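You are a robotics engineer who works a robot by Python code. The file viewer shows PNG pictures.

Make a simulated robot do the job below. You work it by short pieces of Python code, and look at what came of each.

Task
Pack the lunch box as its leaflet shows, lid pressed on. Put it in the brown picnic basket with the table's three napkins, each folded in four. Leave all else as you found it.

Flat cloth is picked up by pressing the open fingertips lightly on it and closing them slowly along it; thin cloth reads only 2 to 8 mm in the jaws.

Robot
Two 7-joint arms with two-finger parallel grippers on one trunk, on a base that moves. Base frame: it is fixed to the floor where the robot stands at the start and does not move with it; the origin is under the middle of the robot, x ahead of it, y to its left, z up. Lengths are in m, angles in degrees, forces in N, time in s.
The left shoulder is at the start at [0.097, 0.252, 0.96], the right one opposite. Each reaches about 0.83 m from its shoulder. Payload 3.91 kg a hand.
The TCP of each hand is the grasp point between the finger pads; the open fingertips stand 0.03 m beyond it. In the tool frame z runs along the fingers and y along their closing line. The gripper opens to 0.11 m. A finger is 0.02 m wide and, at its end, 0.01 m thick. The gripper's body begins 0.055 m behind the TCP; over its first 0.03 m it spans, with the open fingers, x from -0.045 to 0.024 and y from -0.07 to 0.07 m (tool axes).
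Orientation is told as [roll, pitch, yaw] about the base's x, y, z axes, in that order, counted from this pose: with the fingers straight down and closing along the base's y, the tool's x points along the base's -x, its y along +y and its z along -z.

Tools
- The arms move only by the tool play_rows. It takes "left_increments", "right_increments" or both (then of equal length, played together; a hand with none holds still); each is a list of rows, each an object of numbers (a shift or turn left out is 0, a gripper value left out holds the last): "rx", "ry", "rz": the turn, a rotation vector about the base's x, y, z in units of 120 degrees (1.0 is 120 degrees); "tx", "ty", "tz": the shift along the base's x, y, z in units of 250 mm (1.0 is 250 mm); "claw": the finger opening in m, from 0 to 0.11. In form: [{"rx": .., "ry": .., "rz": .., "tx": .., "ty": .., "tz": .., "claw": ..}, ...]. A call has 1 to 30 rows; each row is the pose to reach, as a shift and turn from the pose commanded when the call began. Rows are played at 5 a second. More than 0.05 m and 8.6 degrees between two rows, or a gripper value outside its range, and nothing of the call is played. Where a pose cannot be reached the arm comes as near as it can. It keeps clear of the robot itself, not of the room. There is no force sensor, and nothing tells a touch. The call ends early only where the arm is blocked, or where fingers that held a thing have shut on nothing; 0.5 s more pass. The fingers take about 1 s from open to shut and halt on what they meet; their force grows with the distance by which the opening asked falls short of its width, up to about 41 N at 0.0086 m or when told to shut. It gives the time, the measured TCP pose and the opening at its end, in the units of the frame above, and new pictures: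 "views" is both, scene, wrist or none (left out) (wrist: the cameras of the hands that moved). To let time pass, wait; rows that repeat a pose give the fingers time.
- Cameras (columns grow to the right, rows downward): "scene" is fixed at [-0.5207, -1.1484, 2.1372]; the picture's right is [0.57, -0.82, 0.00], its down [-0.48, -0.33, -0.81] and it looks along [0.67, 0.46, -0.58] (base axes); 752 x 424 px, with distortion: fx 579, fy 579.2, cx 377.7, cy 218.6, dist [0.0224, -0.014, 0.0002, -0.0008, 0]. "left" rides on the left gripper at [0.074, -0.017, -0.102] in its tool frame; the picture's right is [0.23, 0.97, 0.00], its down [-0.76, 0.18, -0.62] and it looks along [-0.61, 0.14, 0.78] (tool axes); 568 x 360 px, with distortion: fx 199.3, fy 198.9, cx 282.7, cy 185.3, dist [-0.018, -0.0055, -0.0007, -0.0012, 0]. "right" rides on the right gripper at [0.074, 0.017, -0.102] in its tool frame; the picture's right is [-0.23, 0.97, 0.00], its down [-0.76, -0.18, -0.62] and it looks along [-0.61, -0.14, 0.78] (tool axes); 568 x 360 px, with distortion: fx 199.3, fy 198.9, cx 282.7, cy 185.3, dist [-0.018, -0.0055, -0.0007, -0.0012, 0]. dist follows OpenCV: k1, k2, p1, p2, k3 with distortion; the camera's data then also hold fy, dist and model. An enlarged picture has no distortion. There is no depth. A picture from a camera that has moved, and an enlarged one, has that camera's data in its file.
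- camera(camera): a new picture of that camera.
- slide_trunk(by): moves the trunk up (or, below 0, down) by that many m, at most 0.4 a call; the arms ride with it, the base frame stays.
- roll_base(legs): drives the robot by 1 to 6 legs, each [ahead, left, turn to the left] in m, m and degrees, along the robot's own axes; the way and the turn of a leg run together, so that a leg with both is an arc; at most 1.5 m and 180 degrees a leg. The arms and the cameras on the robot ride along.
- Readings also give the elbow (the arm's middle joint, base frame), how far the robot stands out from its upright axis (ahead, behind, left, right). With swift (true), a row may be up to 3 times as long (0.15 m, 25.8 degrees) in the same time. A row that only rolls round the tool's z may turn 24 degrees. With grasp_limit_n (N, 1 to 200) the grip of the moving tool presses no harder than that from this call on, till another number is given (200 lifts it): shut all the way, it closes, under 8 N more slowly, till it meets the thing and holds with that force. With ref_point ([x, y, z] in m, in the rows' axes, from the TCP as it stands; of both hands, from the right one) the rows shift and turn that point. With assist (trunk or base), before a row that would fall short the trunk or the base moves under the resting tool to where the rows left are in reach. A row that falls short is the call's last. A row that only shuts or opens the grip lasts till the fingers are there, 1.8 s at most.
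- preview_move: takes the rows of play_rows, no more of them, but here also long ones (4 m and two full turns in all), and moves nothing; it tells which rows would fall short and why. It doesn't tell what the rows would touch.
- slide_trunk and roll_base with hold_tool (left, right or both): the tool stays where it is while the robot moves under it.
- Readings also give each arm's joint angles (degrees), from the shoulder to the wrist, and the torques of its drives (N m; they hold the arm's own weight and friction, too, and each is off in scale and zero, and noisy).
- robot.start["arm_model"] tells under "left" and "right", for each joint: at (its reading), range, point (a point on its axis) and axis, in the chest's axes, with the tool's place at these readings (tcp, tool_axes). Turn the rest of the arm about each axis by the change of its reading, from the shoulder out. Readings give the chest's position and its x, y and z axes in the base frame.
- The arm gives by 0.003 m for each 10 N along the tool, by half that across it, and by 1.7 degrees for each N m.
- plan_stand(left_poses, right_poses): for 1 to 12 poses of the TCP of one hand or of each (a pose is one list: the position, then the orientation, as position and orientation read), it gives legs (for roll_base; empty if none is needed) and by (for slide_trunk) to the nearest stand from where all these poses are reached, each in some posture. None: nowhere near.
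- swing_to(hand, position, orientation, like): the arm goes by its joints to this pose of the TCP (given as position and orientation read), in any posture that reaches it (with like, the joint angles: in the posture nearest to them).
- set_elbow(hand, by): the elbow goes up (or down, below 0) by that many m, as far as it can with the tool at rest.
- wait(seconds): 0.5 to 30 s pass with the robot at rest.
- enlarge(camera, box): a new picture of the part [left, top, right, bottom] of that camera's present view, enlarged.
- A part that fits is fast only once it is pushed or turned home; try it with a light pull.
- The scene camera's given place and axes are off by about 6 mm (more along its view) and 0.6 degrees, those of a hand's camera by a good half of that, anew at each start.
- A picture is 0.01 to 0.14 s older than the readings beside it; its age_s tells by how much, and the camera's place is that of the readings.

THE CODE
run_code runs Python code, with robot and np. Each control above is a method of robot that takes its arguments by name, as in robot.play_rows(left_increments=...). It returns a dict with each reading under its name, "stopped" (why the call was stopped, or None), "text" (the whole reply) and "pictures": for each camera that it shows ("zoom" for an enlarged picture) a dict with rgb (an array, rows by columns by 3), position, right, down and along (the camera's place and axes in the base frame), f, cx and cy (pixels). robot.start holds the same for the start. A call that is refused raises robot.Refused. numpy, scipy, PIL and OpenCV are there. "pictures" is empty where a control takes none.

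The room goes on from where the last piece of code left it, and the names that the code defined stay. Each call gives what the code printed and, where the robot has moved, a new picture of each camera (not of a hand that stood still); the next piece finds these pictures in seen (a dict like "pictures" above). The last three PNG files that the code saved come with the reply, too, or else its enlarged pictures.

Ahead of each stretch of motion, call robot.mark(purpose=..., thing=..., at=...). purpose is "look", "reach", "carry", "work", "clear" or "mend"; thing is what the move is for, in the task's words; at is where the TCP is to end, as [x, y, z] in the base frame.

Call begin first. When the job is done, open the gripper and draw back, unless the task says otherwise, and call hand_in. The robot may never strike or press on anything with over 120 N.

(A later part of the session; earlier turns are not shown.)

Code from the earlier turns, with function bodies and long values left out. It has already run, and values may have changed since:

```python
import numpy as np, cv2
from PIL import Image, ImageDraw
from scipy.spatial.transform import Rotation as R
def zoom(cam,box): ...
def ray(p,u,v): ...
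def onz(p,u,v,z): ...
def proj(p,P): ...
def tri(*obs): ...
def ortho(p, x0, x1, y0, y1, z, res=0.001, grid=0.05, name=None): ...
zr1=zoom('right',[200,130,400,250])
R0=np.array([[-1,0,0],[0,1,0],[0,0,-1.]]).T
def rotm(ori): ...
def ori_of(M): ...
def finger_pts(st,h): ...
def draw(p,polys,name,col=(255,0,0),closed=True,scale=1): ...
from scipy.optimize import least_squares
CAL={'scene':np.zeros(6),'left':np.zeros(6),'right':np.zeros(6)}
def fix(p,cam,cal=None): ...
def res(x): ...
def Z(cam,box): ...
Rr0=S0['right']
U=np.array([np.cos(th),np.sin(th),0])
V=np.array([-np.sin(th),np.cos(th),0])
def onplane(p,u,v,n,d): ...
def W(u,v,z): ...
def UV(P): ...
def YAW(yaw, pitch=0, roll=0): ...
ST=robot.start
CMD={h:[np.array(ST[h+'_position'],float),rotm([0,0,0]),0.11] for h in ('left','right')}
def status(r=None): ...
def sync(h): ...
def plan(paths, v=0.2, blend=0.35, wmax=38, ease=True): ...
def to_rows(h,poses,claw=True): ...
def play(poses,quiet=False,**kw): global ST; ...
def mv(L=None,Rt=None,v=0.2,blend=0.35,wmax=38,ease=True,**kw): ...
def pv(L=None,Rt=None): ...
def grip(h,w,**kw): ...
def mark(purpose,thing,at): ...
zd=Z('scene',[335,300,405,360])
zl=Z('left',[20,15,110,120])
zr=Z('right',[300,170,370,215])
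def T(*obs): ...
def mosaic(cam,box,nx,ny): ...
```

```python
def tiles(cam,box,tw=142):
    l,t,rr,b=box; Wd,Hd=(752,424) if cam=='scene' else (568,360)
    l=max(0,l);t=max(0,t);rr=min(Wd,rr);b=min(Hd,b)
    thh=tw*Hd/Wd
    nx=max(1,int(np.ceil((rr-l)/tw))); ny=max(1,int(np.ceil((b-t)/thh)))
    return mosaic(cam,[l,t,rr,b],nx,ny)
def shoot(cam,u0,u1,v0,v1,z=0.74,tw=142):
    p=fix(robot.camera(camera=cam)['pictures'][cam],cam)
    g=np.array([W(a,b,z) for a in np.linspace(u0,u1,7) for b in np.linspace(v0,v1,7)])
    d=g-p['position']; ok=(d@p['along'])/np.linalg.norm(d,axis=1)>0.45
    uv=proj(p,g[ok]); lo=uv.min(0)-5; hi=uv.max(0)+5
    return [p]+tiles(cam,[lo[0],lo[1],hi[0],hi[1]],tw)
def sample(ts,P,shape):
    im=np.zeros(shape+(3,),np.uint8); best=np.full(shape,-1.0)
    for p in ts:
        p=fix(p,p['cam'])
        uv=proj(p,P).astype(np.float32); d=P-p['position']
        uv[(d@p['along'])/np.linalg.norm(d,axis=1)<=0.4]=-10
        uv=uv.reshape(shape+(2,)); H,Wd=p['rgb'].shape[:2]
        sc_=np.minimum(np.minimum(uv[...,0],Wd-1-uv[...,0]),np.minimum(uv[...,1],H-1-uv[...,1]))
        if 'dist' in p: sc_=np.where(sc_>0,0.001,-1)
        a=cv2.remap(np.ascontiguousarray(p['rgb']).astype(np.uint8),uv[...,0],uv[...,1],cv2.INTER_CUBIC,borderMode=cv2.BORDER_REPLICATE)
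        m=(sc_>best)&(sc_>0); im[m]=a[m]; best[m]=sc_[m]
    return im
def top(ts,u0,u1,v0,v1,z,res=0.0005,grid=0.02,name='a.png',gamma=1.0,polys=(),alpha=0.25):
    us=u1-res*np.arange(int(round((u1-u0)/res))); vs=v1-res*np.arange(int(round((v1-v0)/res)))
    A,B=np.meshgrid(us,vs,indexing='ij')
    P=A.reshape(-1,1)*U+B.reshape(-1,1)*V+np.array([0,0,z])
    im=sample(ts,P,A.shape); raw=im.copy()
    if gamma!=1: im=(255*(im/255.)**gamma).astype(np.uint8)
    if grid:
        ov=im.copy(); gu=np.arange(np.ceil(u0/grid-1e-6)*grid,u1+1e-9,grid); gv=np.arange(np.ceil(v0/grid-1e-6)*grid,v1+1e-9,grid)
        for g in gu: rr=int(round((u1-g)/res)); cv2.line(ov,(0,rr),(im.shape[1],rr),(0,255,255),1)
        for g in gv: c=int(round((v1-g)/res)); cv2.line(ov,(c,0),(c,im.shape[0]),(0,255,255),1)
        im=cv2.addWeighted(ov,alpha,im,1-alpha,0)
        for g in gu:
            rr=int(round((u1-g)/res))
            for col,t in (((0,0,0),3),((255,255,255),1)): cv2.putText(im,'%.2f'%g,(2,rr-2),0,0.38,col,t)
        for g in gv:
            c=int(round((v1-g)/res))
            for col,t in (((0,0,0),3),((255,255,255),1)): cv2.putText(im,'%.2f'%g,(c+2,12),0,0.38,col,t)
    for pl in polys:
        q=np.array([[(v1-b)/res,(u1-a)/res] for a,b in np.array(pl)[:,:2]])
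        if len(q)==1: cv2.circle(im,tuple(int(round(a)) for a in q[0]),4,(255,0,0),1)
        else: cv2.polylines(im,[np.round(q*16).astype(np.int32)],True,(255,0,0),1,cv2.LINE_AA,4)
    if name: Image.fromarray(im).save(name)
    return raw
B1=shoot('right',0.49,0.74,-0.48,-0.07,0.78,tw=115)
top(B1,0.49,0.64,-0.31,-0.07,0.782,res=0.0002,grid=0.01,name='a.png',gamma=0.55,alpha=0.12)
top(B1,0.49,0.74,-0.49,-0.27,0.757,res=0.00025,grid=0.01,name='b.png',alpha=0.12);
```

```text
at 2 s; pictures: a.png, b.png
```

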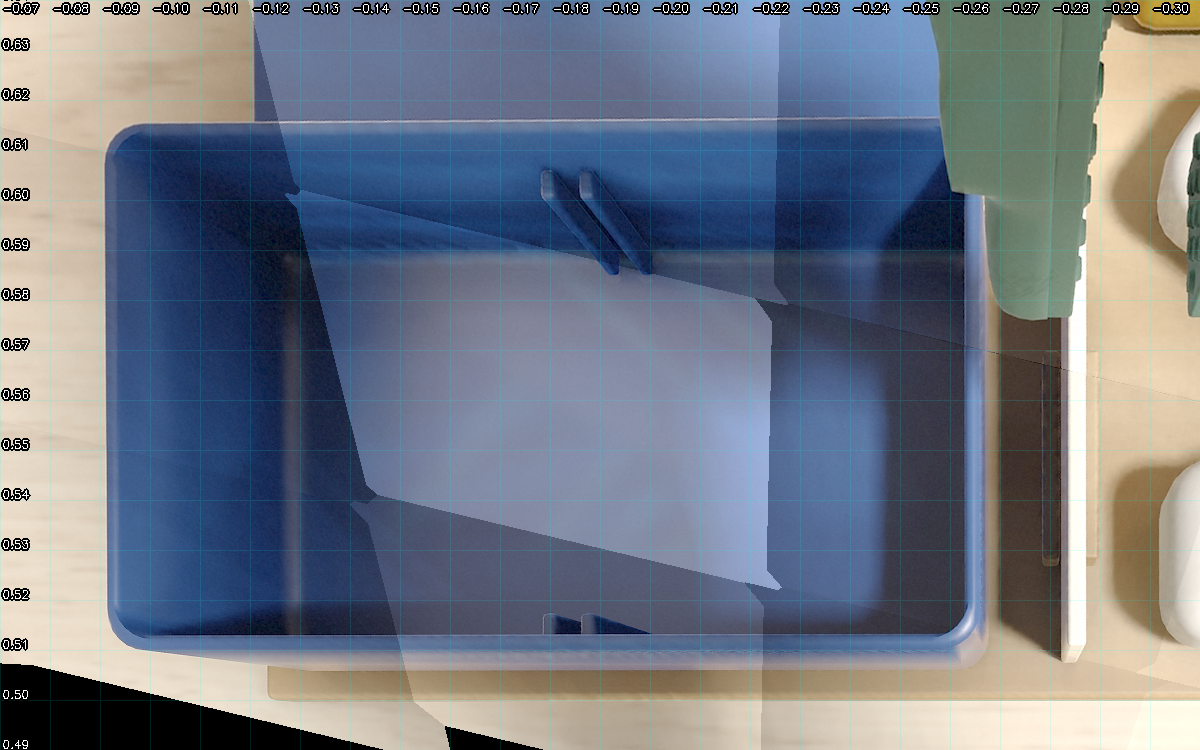

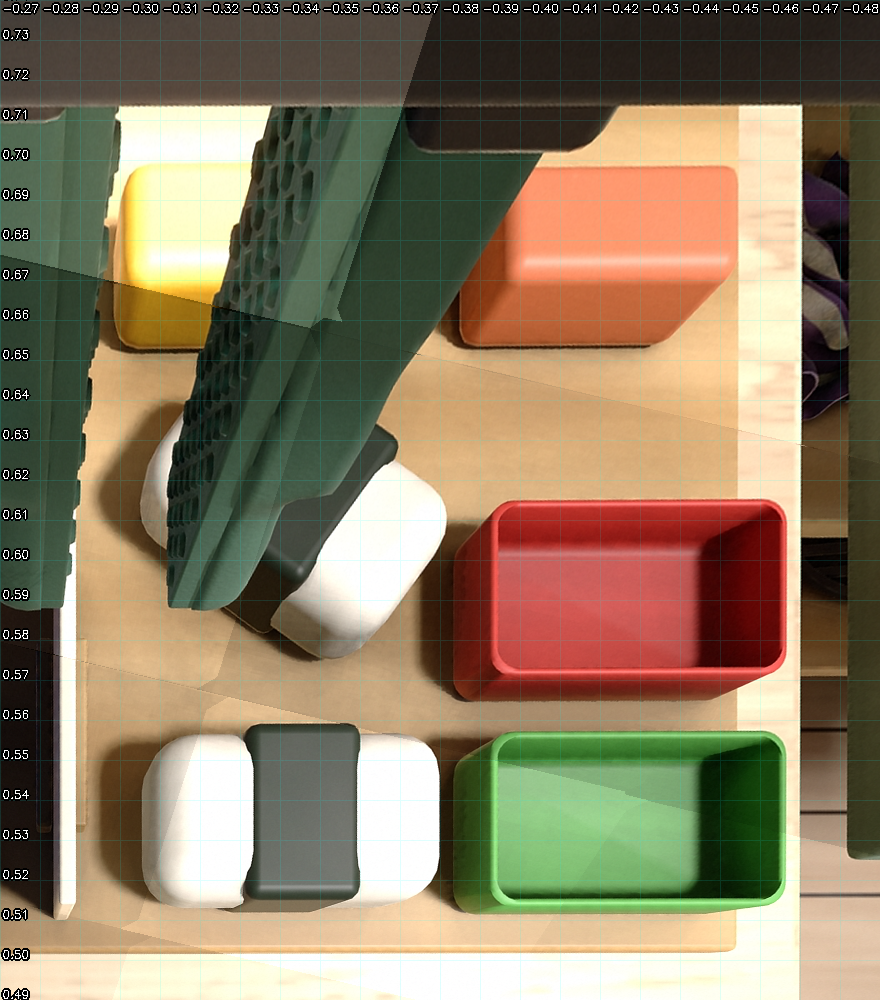

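```python
def toolview(ts,h,st,x=0.01,y=(-0.04,0.04),z=(-0.05,0.05),res=0.0001,name='a.png',gamma=0.7,grid=0.005):
    M=rotm(st[h+'_orientation']); P0=np.array(st[h+'_position'])
    ys=np.arange(y[0],y[1],res); zs=np.arange(z[0],z[1],res)
    A,B=np.meshgrid(zs,ys,indexing='ij')
    P=P0+np.stack([np.full(A.size,x),B.ravel(),A.ravel()],-1)@M.T
    im=sample(ts,P,A.shape); im=(255*(im/255.)**gamma).astype(np.uint8); ov=im.copy()
    for g in np.arange(y[0],y[1],grid):
        c=int(round((g-y[0])/res)); cv2.line(ov,(c,0),(c,im.shape[0]),(255,0,0) if abs(g)<1e-6 else (0,255,255),1); cv2.putText(im,'%d'%round(g*1000),(c+2,12),0,0.38,(255,255,0),1)
    for g in np.arange(z[0],z[1],grid):
        c=int(round((g-z[0])/res)); cv2.line(ov,(0,c),(im.shape[1],c),(255,0,0) if abs(g)<1e-6 else (0,255,255),1); cv2.putText(im,'%d'%round(g*1000),(2,c-2),0,0.38,(255,255,0),1)
    im=cv2.addWeighted(ov,0.25,im,0.75,0); Image.fromarray(im).save(name)
M=rotm(ST['right_orientation']); p=B1[0]
print(M.T@(p['position']-ST['right_position']),M.T@p['right'],M.T@p['down'],M.T@p['along'])
M=rotm(robot.start['right_orientation']); p=Rr0
print(M.T@(p['position']-robot.start['right_position']),M.T@p['right'],M.T@p['down'],M.T@p['along'])
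F1=[Z('right',[215,120,350,235])]
toolview(F1,'right',ST,z=(-0.05,0.04))
toolview([fix(Rr0,'right')],'right',robot.start,y=(-0.08,0.08),z=(-0.06,0.04),res=0.00015,name='b.png')
```

```text
[ 0.0729  0.0164 -0.1025] [-0.2268  0.974  -0.0011] [-0.762  -0.1781 -0.6226] [-0.6065 -0.1403  0.7826]
[ 0.0733  0.0165 -0.1022] [-0.2272  0.9738 -0.0008] [-0.761  -0.178  -0.6238] [-0.6077 -0.1411  0.7815]
at 2 s; pictures: a.png, b.png
```

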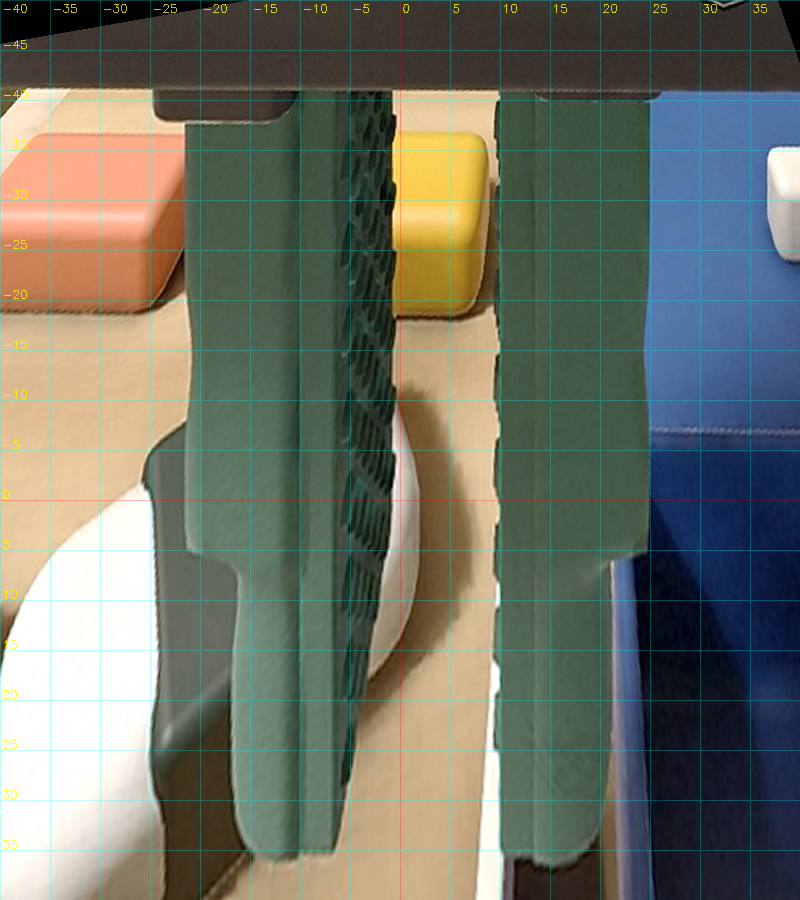

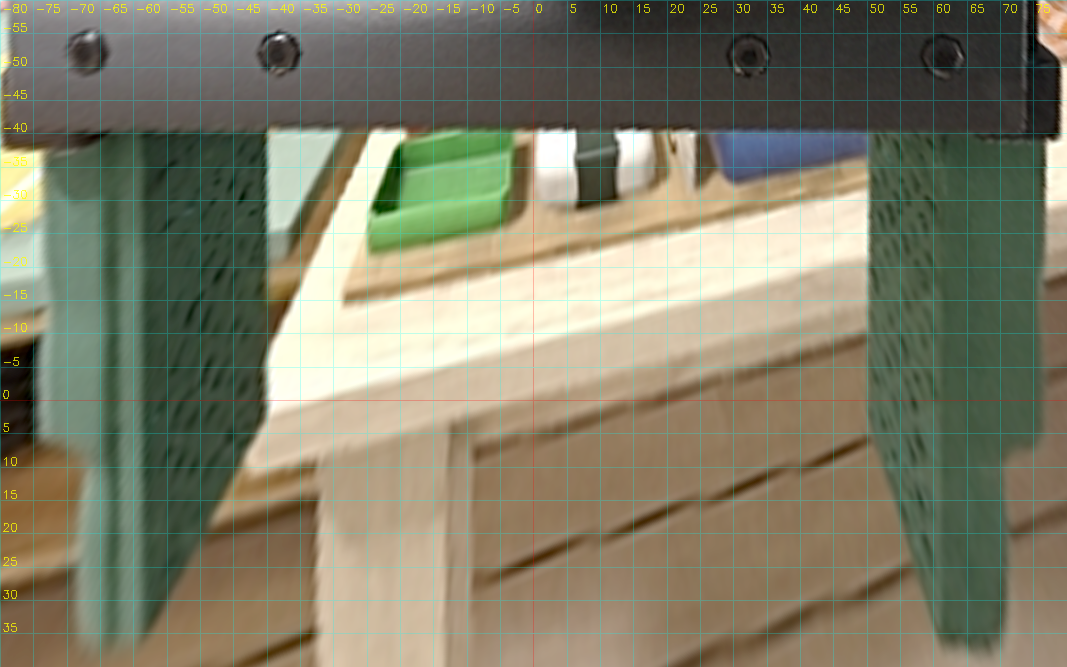

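```python
def tv_ray(p,h,st,y,z,x=0.01):
    M=rotm(st[h+'_orientation']); P=np.array(st[h+'_position'])+M@np.array([x,y/1000,z/1000])
    return proj(p,P)[0]
FING={'right':[],'left':[]}
def add_f(h,p,st,kind,side,y,z): FING[h].append((p,{k:st[k] for k in st if k.startswith(h)},kind,side,tv_ray(p,h,st,y,z)))
pc=F1[0]; po=fix(Rr0,'right')
for z in (-38,3):
    add_f('right',pc,ST,'outer',-1,-21.5,z); add_f('right',pc,ST,'outer',1,25.0,z)
for z,a,b in ((-38,-6.0,9.9),(32,-6.4,10.1)):
    add_f('right',pc,ST,'inner',-1,a,z); add_f('right',pc,ST,'inner',1,b,z)
add_f('right',pc,ST,'tip',-1,-11,36.0); add_f('right',pc,ST,'tip',1,14,36.5)
for z,a,b in ((-30,-73.3,76.5),(3,-74,76.2)):
    add_f('right',po,robot.start,'outer',-1,a,z); add_f('right',po,robot.start,'outer',1,b,z)
for z in (-35,30):
    add_f('right',po,robot.start,'inner',-1,-58.3,z); add_f('right',po,robot.start,'inner',1,60.4,z)
add_f('right',po,robot.start,'tip',-1,-63,37); add_f('right',po,robot.start,'tip',1,65,37)
def fing_res(h,cal,g):
    r=[]
    for p,st,kind,side,uv in FING[h]:
        o,d=ray(fix(p,h,cal),*uv); M=rotm(st[h+'_orientation']); o=M.T@(o-st[h+'_position']); d=M.T@d
        X=o+d*(0.01-o[0])/d[0]; w=st[h+'_grip_width']/2
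        r.append({'inner':X[1]-side*(w+g[0]),'outer':X[1]-side*(w+g[1]),'tip':X[2]-0.03-g[2]}[kind]/0.0004)
    return r+[g[2]/0.0007]
def res(x): return np.array(fing_res('right',x[:6],x[6:9])+list(x[:3]/np.radians(.3))+list(x[3:6]/np.array([.003,.003,.005])))
s=least_squares(res,np.r_[np.zeros(6)+1e-5,0.0005,0.014,0]); x=s.x; print(np.degrees(x[:3]),x[3:]*1000,s.cost)
CAL['right']=x[:6]
def from_top(p,u,v,z):  # pixel in p (as it was calibrated when drawn) of a point read from a top view
    return tuple(proj(p,W(u,v,z))[0])
p=B1[0]
print('div top near',T((fix(p,'right'),*from_top(p,0.5113,-0.2855,0.782)),(fix(zr,'right'),263,271)))
print('div bot near',T((fix(p,'right'),*from_top(p,0.5078,-0.2838,0.782)),(fix(zr,'right'),234,166)))
print('board corner',T((fix(p,'right'),*from_top(p,0.504,-0.4535,0.757)),(fix(zr1,'right'),87,179)))
print('green rim',T((fix(p,'right'),*from_top(p,0.516,-0.465,0.757)),(fix(zr1,'right'),93,213)))
top(B1,0.49,0.64,-0.31,-0.07,0.769,res=0.0002,grid=0.01,name='a.png',gamma=0.55,alpha=0.12);
```

```text
[-0.0052  0.2397 -0.0149] [-2.0253  1.942   5.1567  0.4814 14.8396 -0.0062] 8.356903726467971
div top near (array([ 0.5175, -0.2894,  0.7667]), array([0.8, 0.8]))
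div bot near (array([ 0.5176, -0.2894,  0.7303]), array([0.8, 0.8]))
board corner (array([ 0.511 , -0.4793,  0.7246]), array([0.1, 0.1]))
green rim (array([ 0.5217, -0.4726,  0.7476]), array([0., 0.]))
at 2 s; pictures: a.png
```

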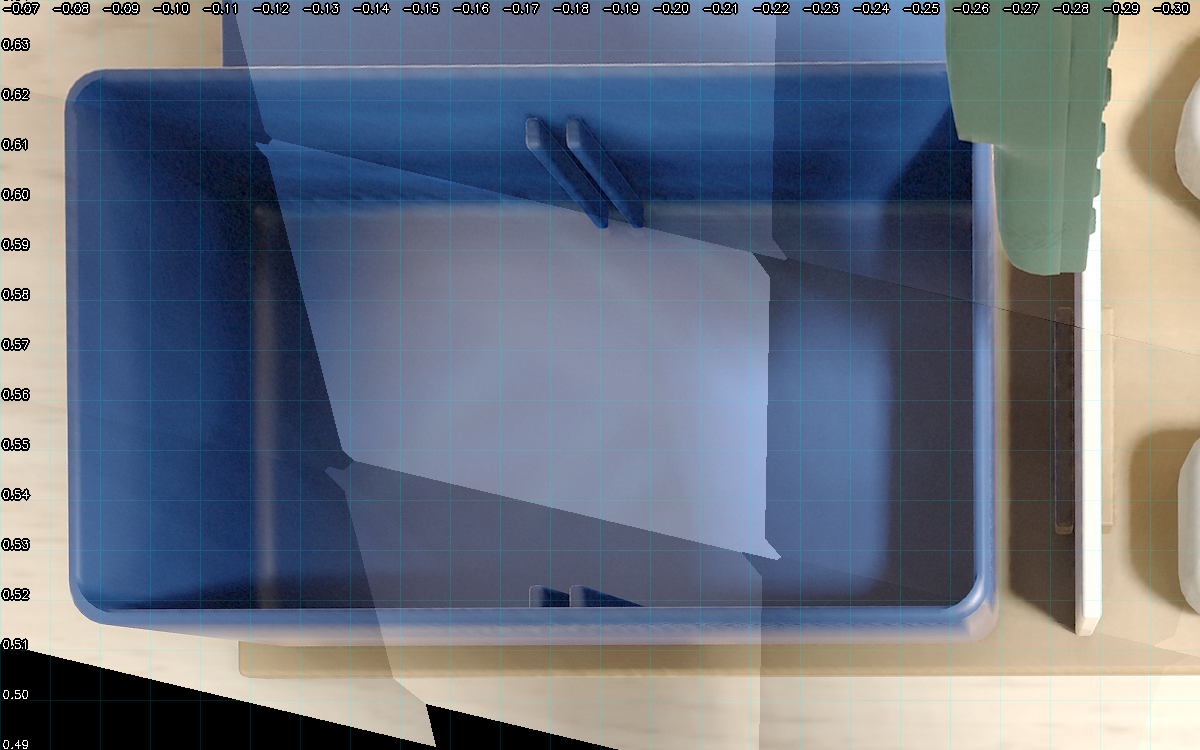

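```python
CMD['right'][1]=rotm([-0.3,0.0,-10.3]); CMD['left'][1]=rotm([-0.4,-0.2,0])
ST1=ST
mark('reach','divider of the lunch box',W(0.5655,-0.289,0.784))
r=mv(Rt=[(W(0.5655,-0.289,0.82),YAW(0)),(W(0.5655,-0.289,0.784),YAW(0))],v=[0.15,0.08])
ST2=ST
B2=shoot('right',0.49,0.70,-0.48,-0.07,0.76,tw=142)
top(B2,0.49,0.64,-0.31,-0.07,0.769,res=0.0002,grid=0.01,name='a.png',gamma=0.55,alpha=0.12)
top(B2,0.49,0.74,-0.49,-0.27,0.752,res=0.00025,grid=0.01,name='b.png',alpha=0.12)
top(B1,0.49,0.74,-0.49,-0.27,0.752,res=0.00025,grid=0.01,name='c.png',alpha=0.12);
```

```text
left uvz [0.4561 0.0465 0.9891] ori [-0.4, -0.2, 0.0] w 0.1099 err mm [0.1 0.  0. ] q [154.3, 6.9, -83.5, 86.2, 115.8, -100.2, 83.2] elb [0.3437 0.3266 1.1099]
right uvz [ 0.5653 -0.2889  0.7836] ori [-0.1, 0.3, -9.8] w 0.0139 err mm [-0.2  0.1 -0.4] q [1.1, 134.4, 16.3, 106.6, 120.4, -56.4, 37.9] elb [ 0.3431 -0.431   1.1318]
t 3.4 stopped None base [-0.0001, 0.0023, -0.1] chest [0.0812, -0.0002, 0.9707]
at 3 s; pictures: scene, right, a.png, b.png, c.png
```

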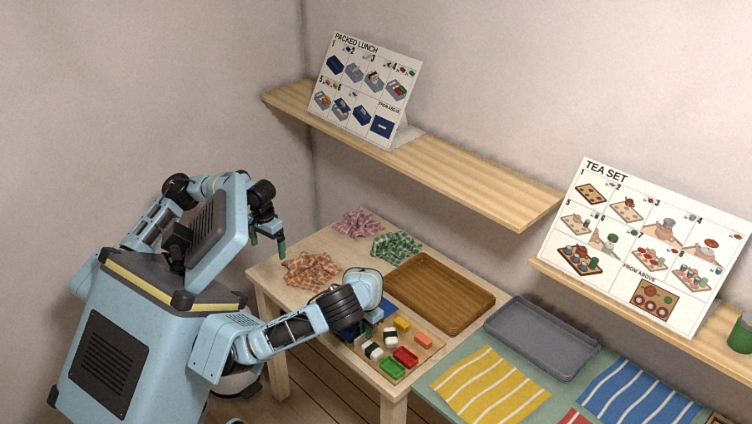

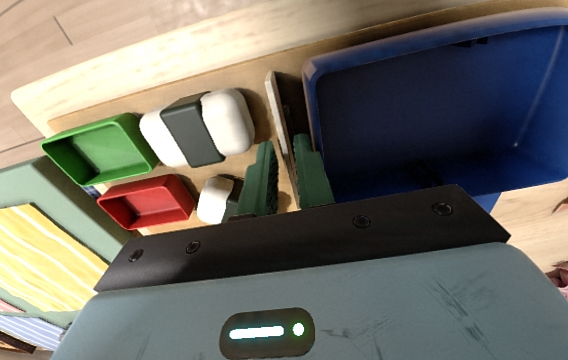

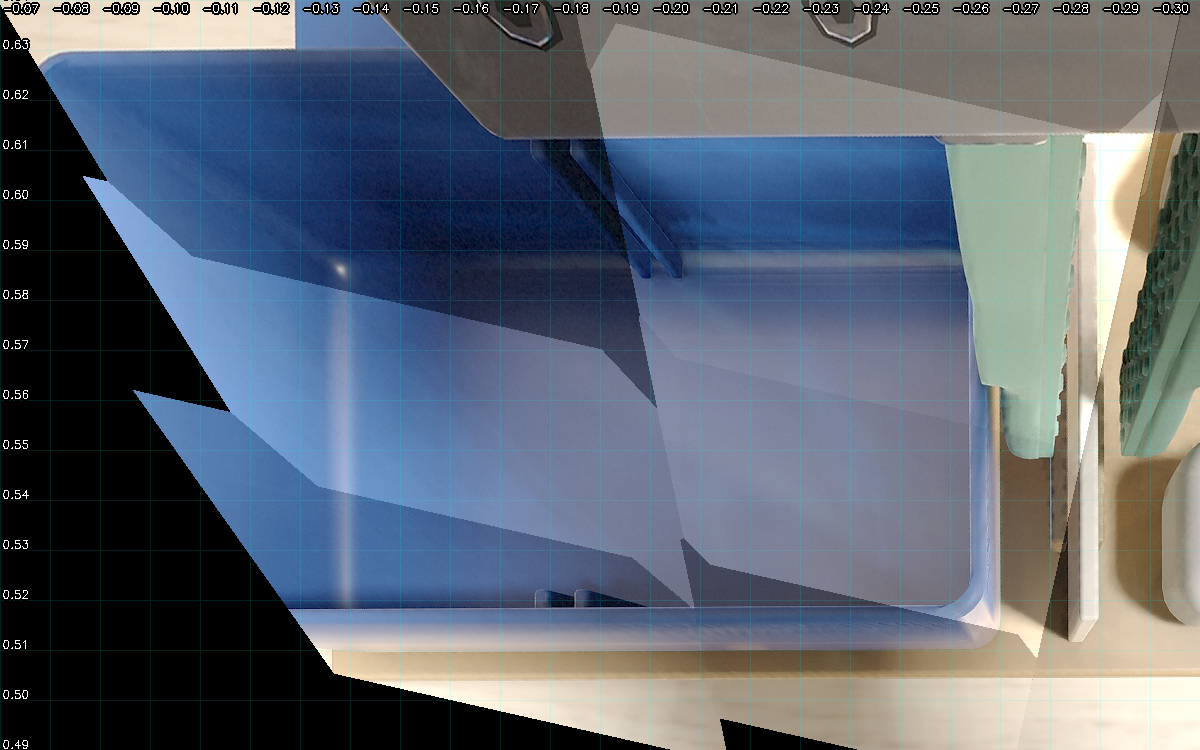

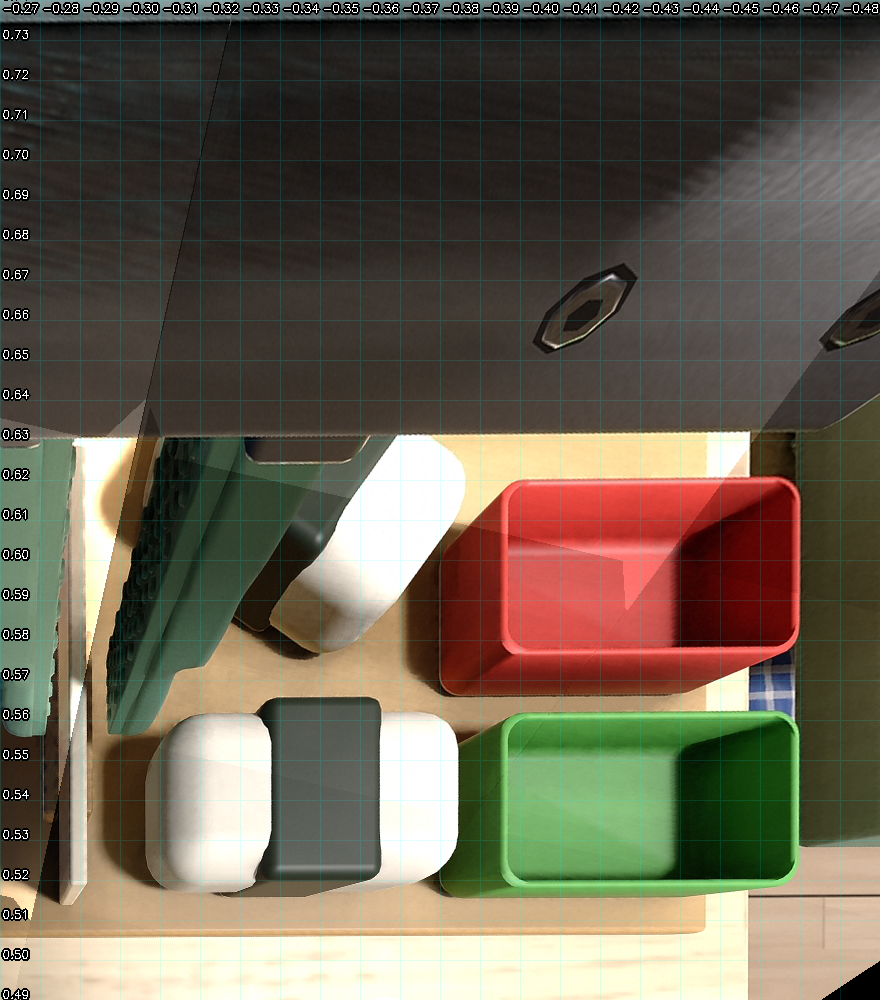

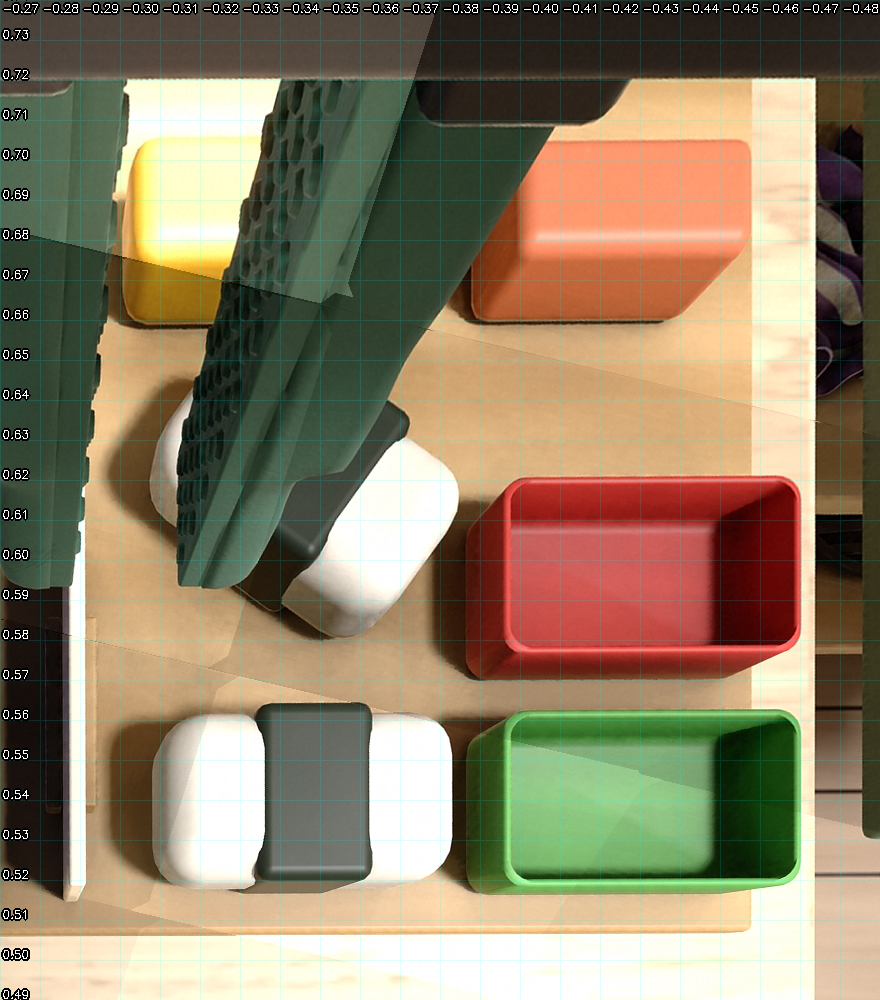

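```python
r=grip('right',0.0,grasp_limit_n=30)
mark('carry','divider of the lunch box',W(0.5685,-0.180,0.787))
r=mv(Rt=[(W(0.5655,-0.289,0.80),),(W(0.5655,-0.289,0.85),),(W(0.5685,-0.180,0.85),),(W(0.5685,-0.180,0.836),)],v=[0.08,0.16,0.18,0.08],blend=0.3)
ST3=ST
B3=shoot('right',0.50,0.65,-0.28,-0.08,0.775,tw=115)
top(B3,0.49,0.64,-0.29,-0.07,0.776,res=0.0002,grid=0.01,name='a.png',gamma=0.55,alpha=0.12)
top(B3,0.505,0.635,-0.22,-0.14,0.767,res=0.00013,grid=0.01,name='b.png',gamma=0.55,alpha=0.12);
```

```text
left uvz [0.4559 0.0466 0.9891] ori [-0.4, -0.2, 0.0] w 0.1099 err mm [-0.   0.1  0. ] q [154.3, 6.9, -83.5, 86.2, 115.8, -100.2, 83.2] elb [0.3437 0.3266 1.1099]
right uvz [ 0.5652 -0.2888  0.7837] ori [0.0, 0.3, -9.8] w 0.0029 err mm [-0.3  0.2 -0.3] q [1.2, 134.4, 16.3, 106.6, 120.4, -56.4, 37.9] elb [ 0.3431 -0.431   1.1318]
t 4.6 stopped None base [-0.0001, 0.0023, -0.1] chest [0.0811, -0.0002, 0.9707]
left uvz [0.456  0.0464 0.9891] ori [-0.4, -0.2, 0.0] w 0.1099 err mm [ 0.  -0.1  0. ] q [154.2, 6.9, -83.6, 86.3, 115.7, -100.1, 83.2] elb [0.3437 0.3266 1.1099]
right uvz [ 0.5684 -0.1798  0.8361] ori [-0.2, 0.1, -9.8] w 0.0029 err mm [-0.1  0.2  0.1] q [-8.6, 138.0, 41.8, 104.9, 117.7, -69.3, 54.0] elb [ 0.3764 -0.4006  1.1229]
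t 6.7 stopped None base [-0.0001, 0.0023, -0.1] chest [0.0808, -0.0001, 0.9719]
at 7 s; pictures: scene, right, a.png, b.png
```

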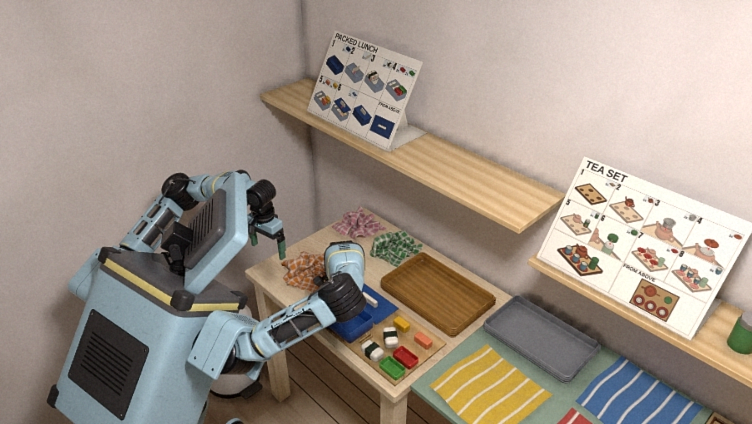

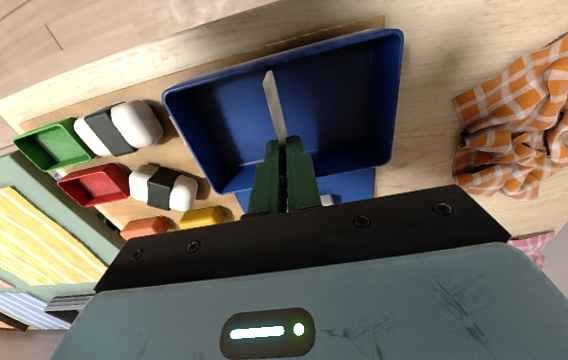

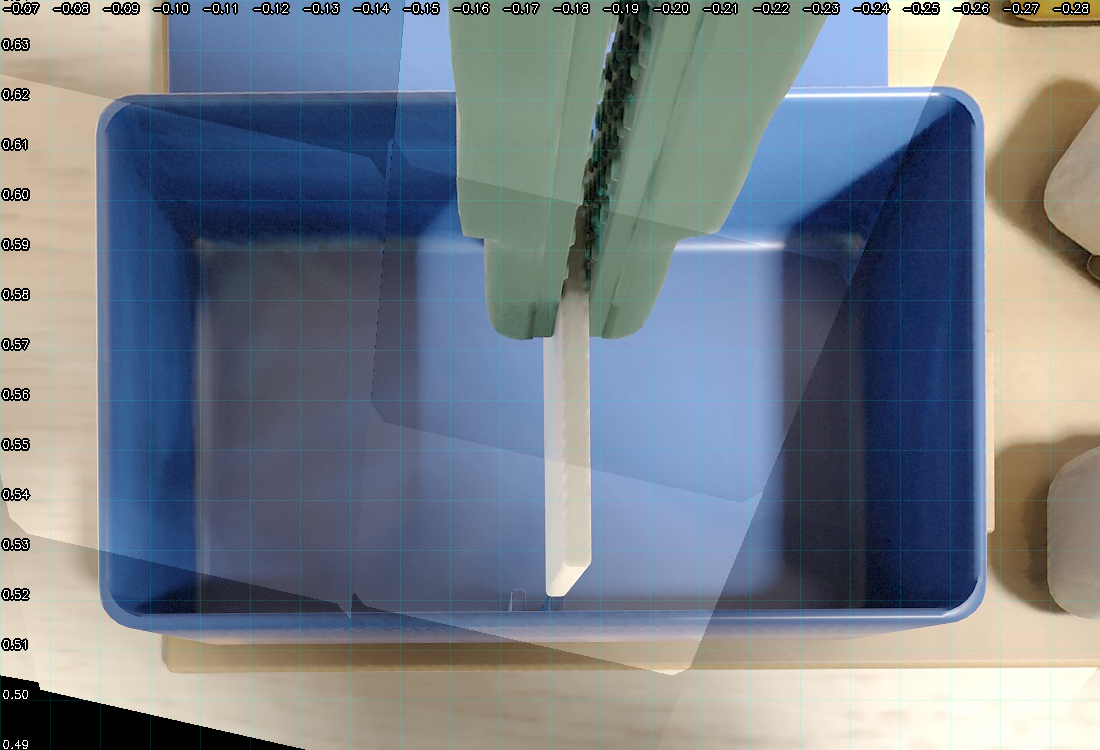

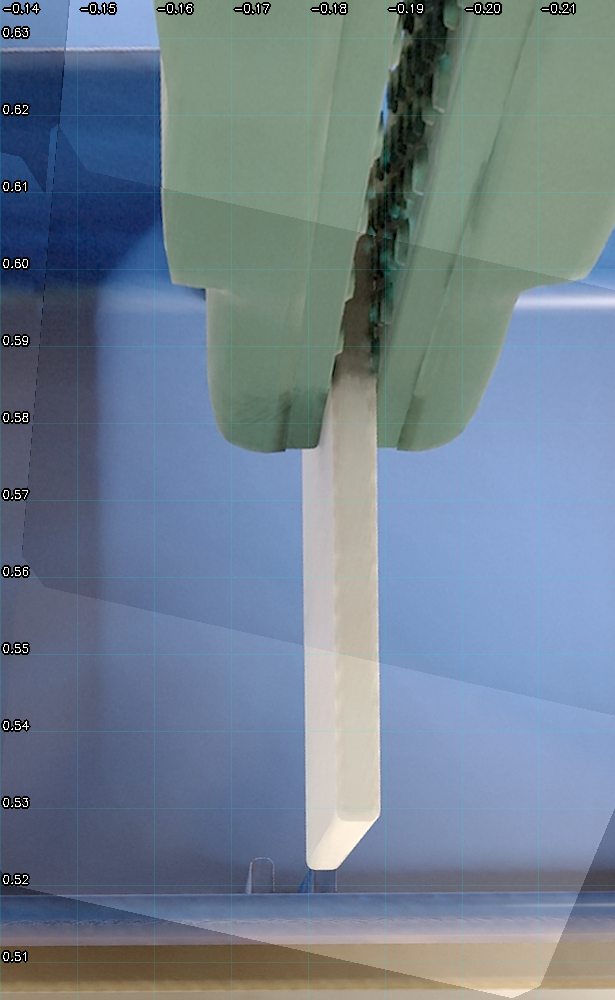

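```python
r=mv(Rt=[(W(0.5683,-0.1777,0.828),),(W(0.5683,-0.1777,0.815),)],v=[0.04,0.03],blend=0.2)
B4=shoot('right',0.50,0.65,-0.28,-0.08,0.775,tw=142)
top(B4,0.49,0.64,-0.29,-0.07,0.776,res=0.0002,grid=0.01,name='a.png',gamma=0.55,alpha=0.12)
top(B4,0.505,0.635,-0.22,-0.14,0.767,res=0.00013,grid=0.01,name='b.png',gamma=0.55,alpha=0.12);
print(ST3['right_joint torques'],ST['right_joint torques'])
```

```text
left uvz [0.4548 0.0469 0.9896] ori [-0.4, -0.2, 0.0] w 0.1099 err mm [-1.2  0.4  0.5] q [154.3, 6.9, -83.5, 86.2, 115.7, -100.1, 83.2] elb [0.3433 0.3277 1.1101]
right uvz [ 0.5677 -0.1773  0.8211] ori [-0.3, -0.6, -9.9] w 0.0029 err mm [-0.6  0.4  6.1] q [-11.8, 136.8, 44.2, 105.8, 113.9, -69.0, 56.5] elb [ 0.383  -0.4037  1.109 ]
t 8.0 stopped None base [-0.0002, 0.0023, -0.1] chest [0.0799, 0.0003, 0.9715]
[17.3, 4.72, 6.67, -3.89, -0.06, 0.12, 0.17] [11.36, 3.78, 4.25, -3.71, -0.24, 0.52, 0.0]
at 8 s; pictures: scene, right, a.png, b.png
```

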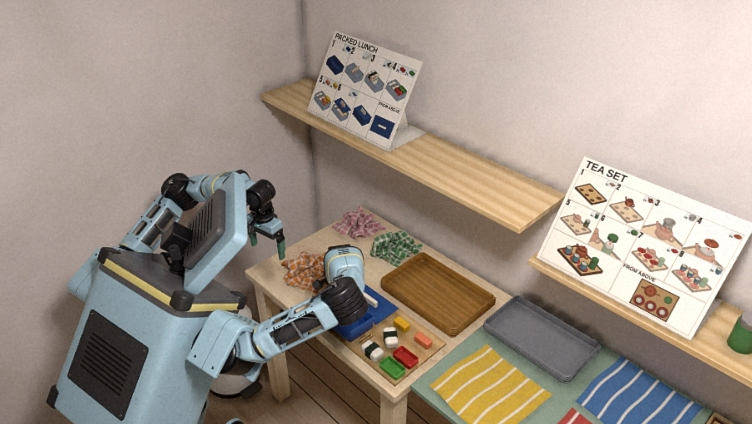

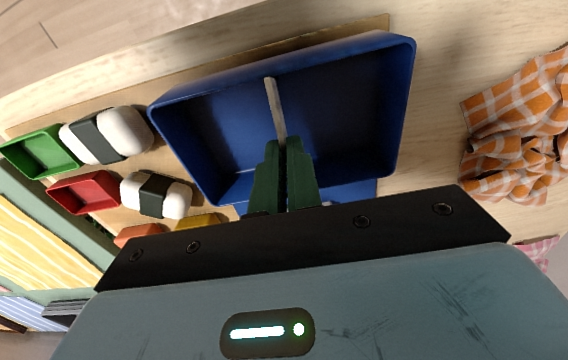

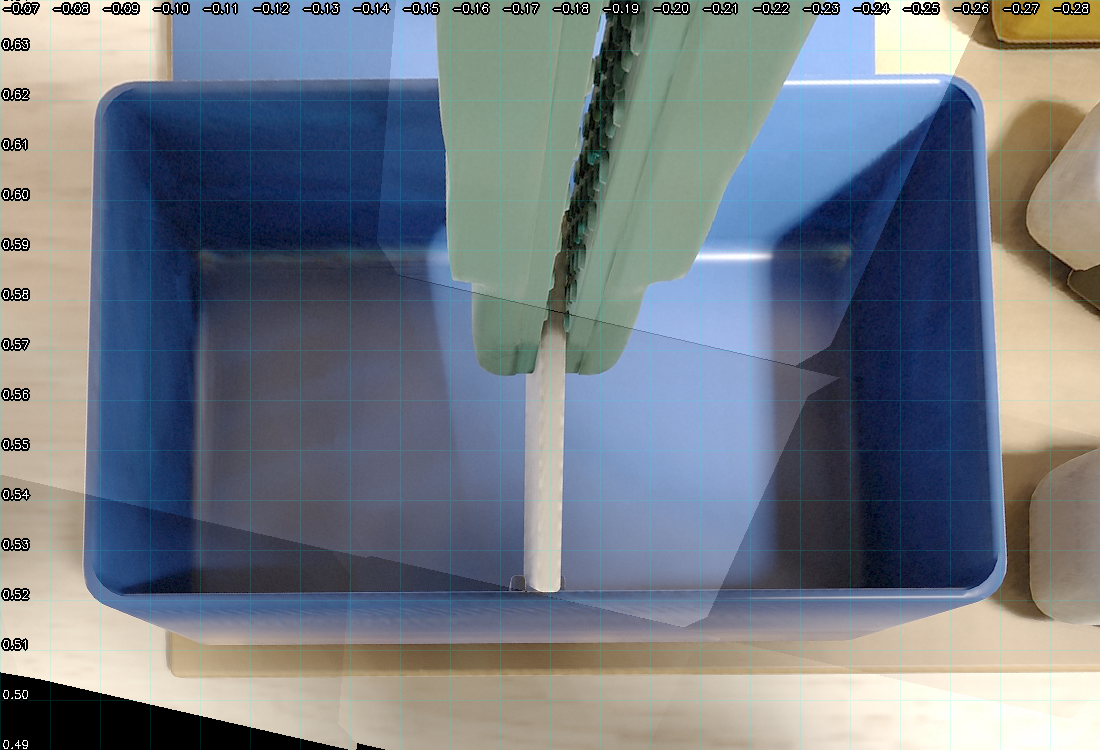

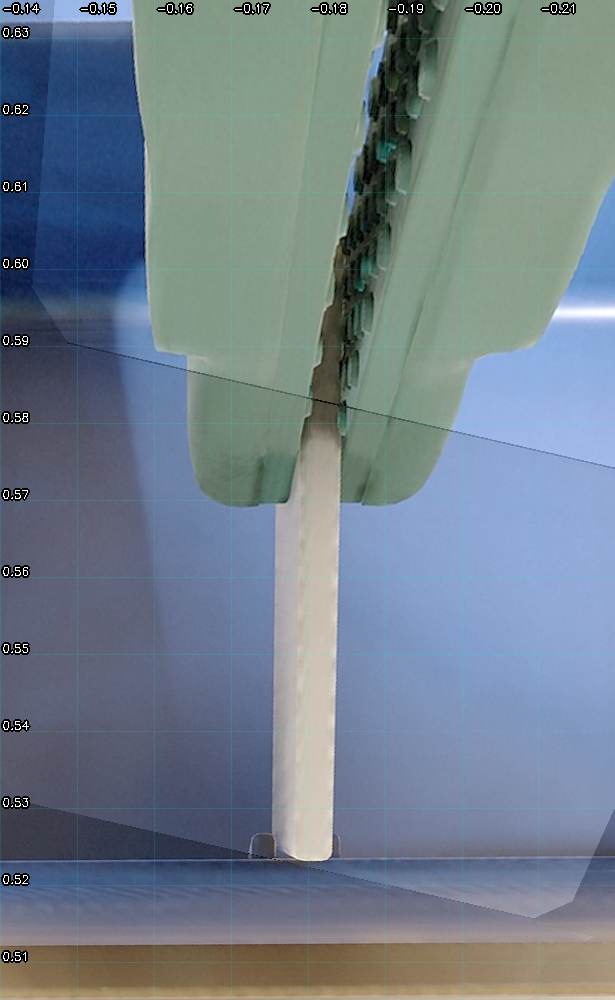

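```python
a=Z('scene',[325,285,385,325]); b=Z('left',[70,40,180,140]); c=Z('right',[235,55,325,150])
```

```text
at 8 s; pictures: 095_zoom.png, 096_zoom.png, 097_zoom.png
```

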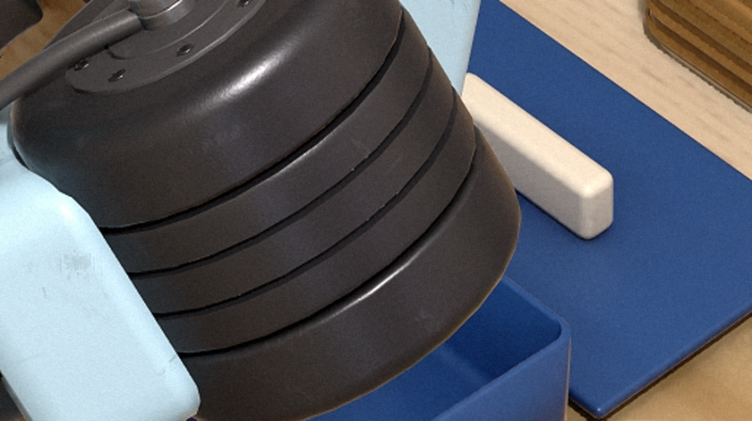

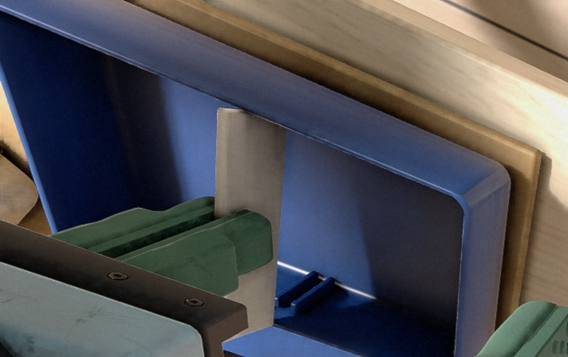

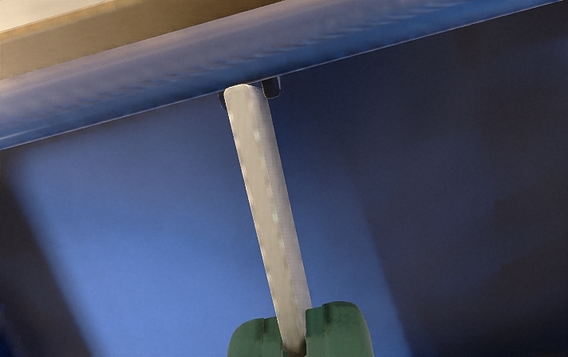

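```python
def side(ts,axis,c,a0,a1,z0,z1,res=0.00015,grid=0.01,name='a.png',gamma=0.7):
    aa=np.arange(a0,a1,res); zs=np.arange(z1,z0,-res); Zg,Ag=np.meshgrid(zs,aa,indexing='ij')
    P=(Ag.reshape(-1,1)*U+c*V if axis=='v' else Ag.reshape(-1,1)*V+c*U)+Zg.reshape(-1,1)*np.array([0,0,1.])
    im=sample(ts,P,Ag.shape); im=(255*(im/255.)**gamma).astype(np.uint8); ov=im.copy()
    for g in np.arange(a0,a1,grid):
        k=int(round((g-a0)/res)); cv2.line(ov,(k,0),(k,im.shape[0]),(0,255,255),1); cv2.putText(im,'%.2f'%g,(k+2,12),0,0.38,(255,255,0),1)
    for g in np.arange(z0,z1,grid):
        k=int(round((z1-g)/res)); cv2.line(ov,(0,k),(im.shape[1],k),(0,255,255),1); cv2.putText(im,'%.2f'%g,(2,k-2),0,0.38,(255,255,0),1)
    Image.fromarray(cv2.addWeighted(ov,0.18,im,0.82,0)).save(name)
LS=tiles('left',[85,55,155,150],80)
side(LS,'v',-0.176,0.49,0.65,0.73,0.83)
```

```text
at 8 s; pictures: a.png
```

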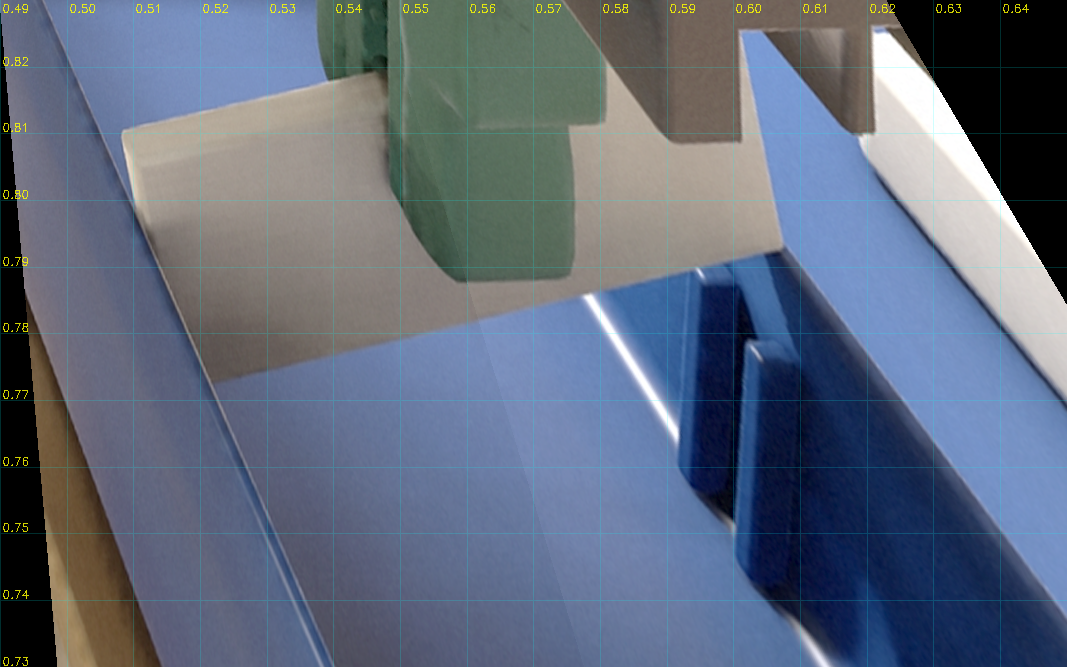

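```python
mark('mend','divider of the lunch box',W(0.5746,-0.1777,0.8355))
r=mv(Rt=[(W(0.5680,-0.1777,0.826),YAW(0,0)),(W(0.5742,-0.1777,0.8355),YAW(0,12.8))],v=0.03,blend=0.3,wmax=20)
B5=shoot('right',0.50,0.65,-0.28,-0.08,0.775,tw=142)
top(B5,0.49,0.64,-0.29,-0.07,0.776,res=0.0002,grid=0.01,name='a.png',gamma=0.55,alpha=0.12)
top(B5,0.505,0.635,-0.22,-0.14,0.776,res=0.00013,grid=0.01,name='b.png',gamma=0.55,alpha=0.12);
LS=tiles('left',[85,55,155,150],80)
side(LS,'v',-0.184,0.49,0.65,0.73,0.83,name='c.png')
print(UV(B5[0]['position']))
```

```text
left uvz [0.4559 0.0468 0.9889] ori [-0.4, -0.2, 0.0] w 0.1099 err mm [-0.1  0.3 -0.2] q [154.1, 6.9, -83.6, 86.4, 115.6, -100.0, 83.2] elb [0.3432 0.3275 1.111 ]
right uvz [ 0.5739 -0.177   0.8353] ori [0.0, 12.6, -9.8] w 0.0029 err mm [-0.3  0.7 -0.2] q [-17.3, 139.8, 48.6, 93.2, 125.7, -81.5, 47.2] elb [ 0.4012 -0.3862  1.0981]
t 9.9 stopped None base [-0.0001, 0.0023, -0.1] chest [0.0807, 0.0002, 0.9726]
[ 0.5284 -0.1641  0.9479]
at 10 s; pictures: scene, right, a.png, b.png, c.png
```

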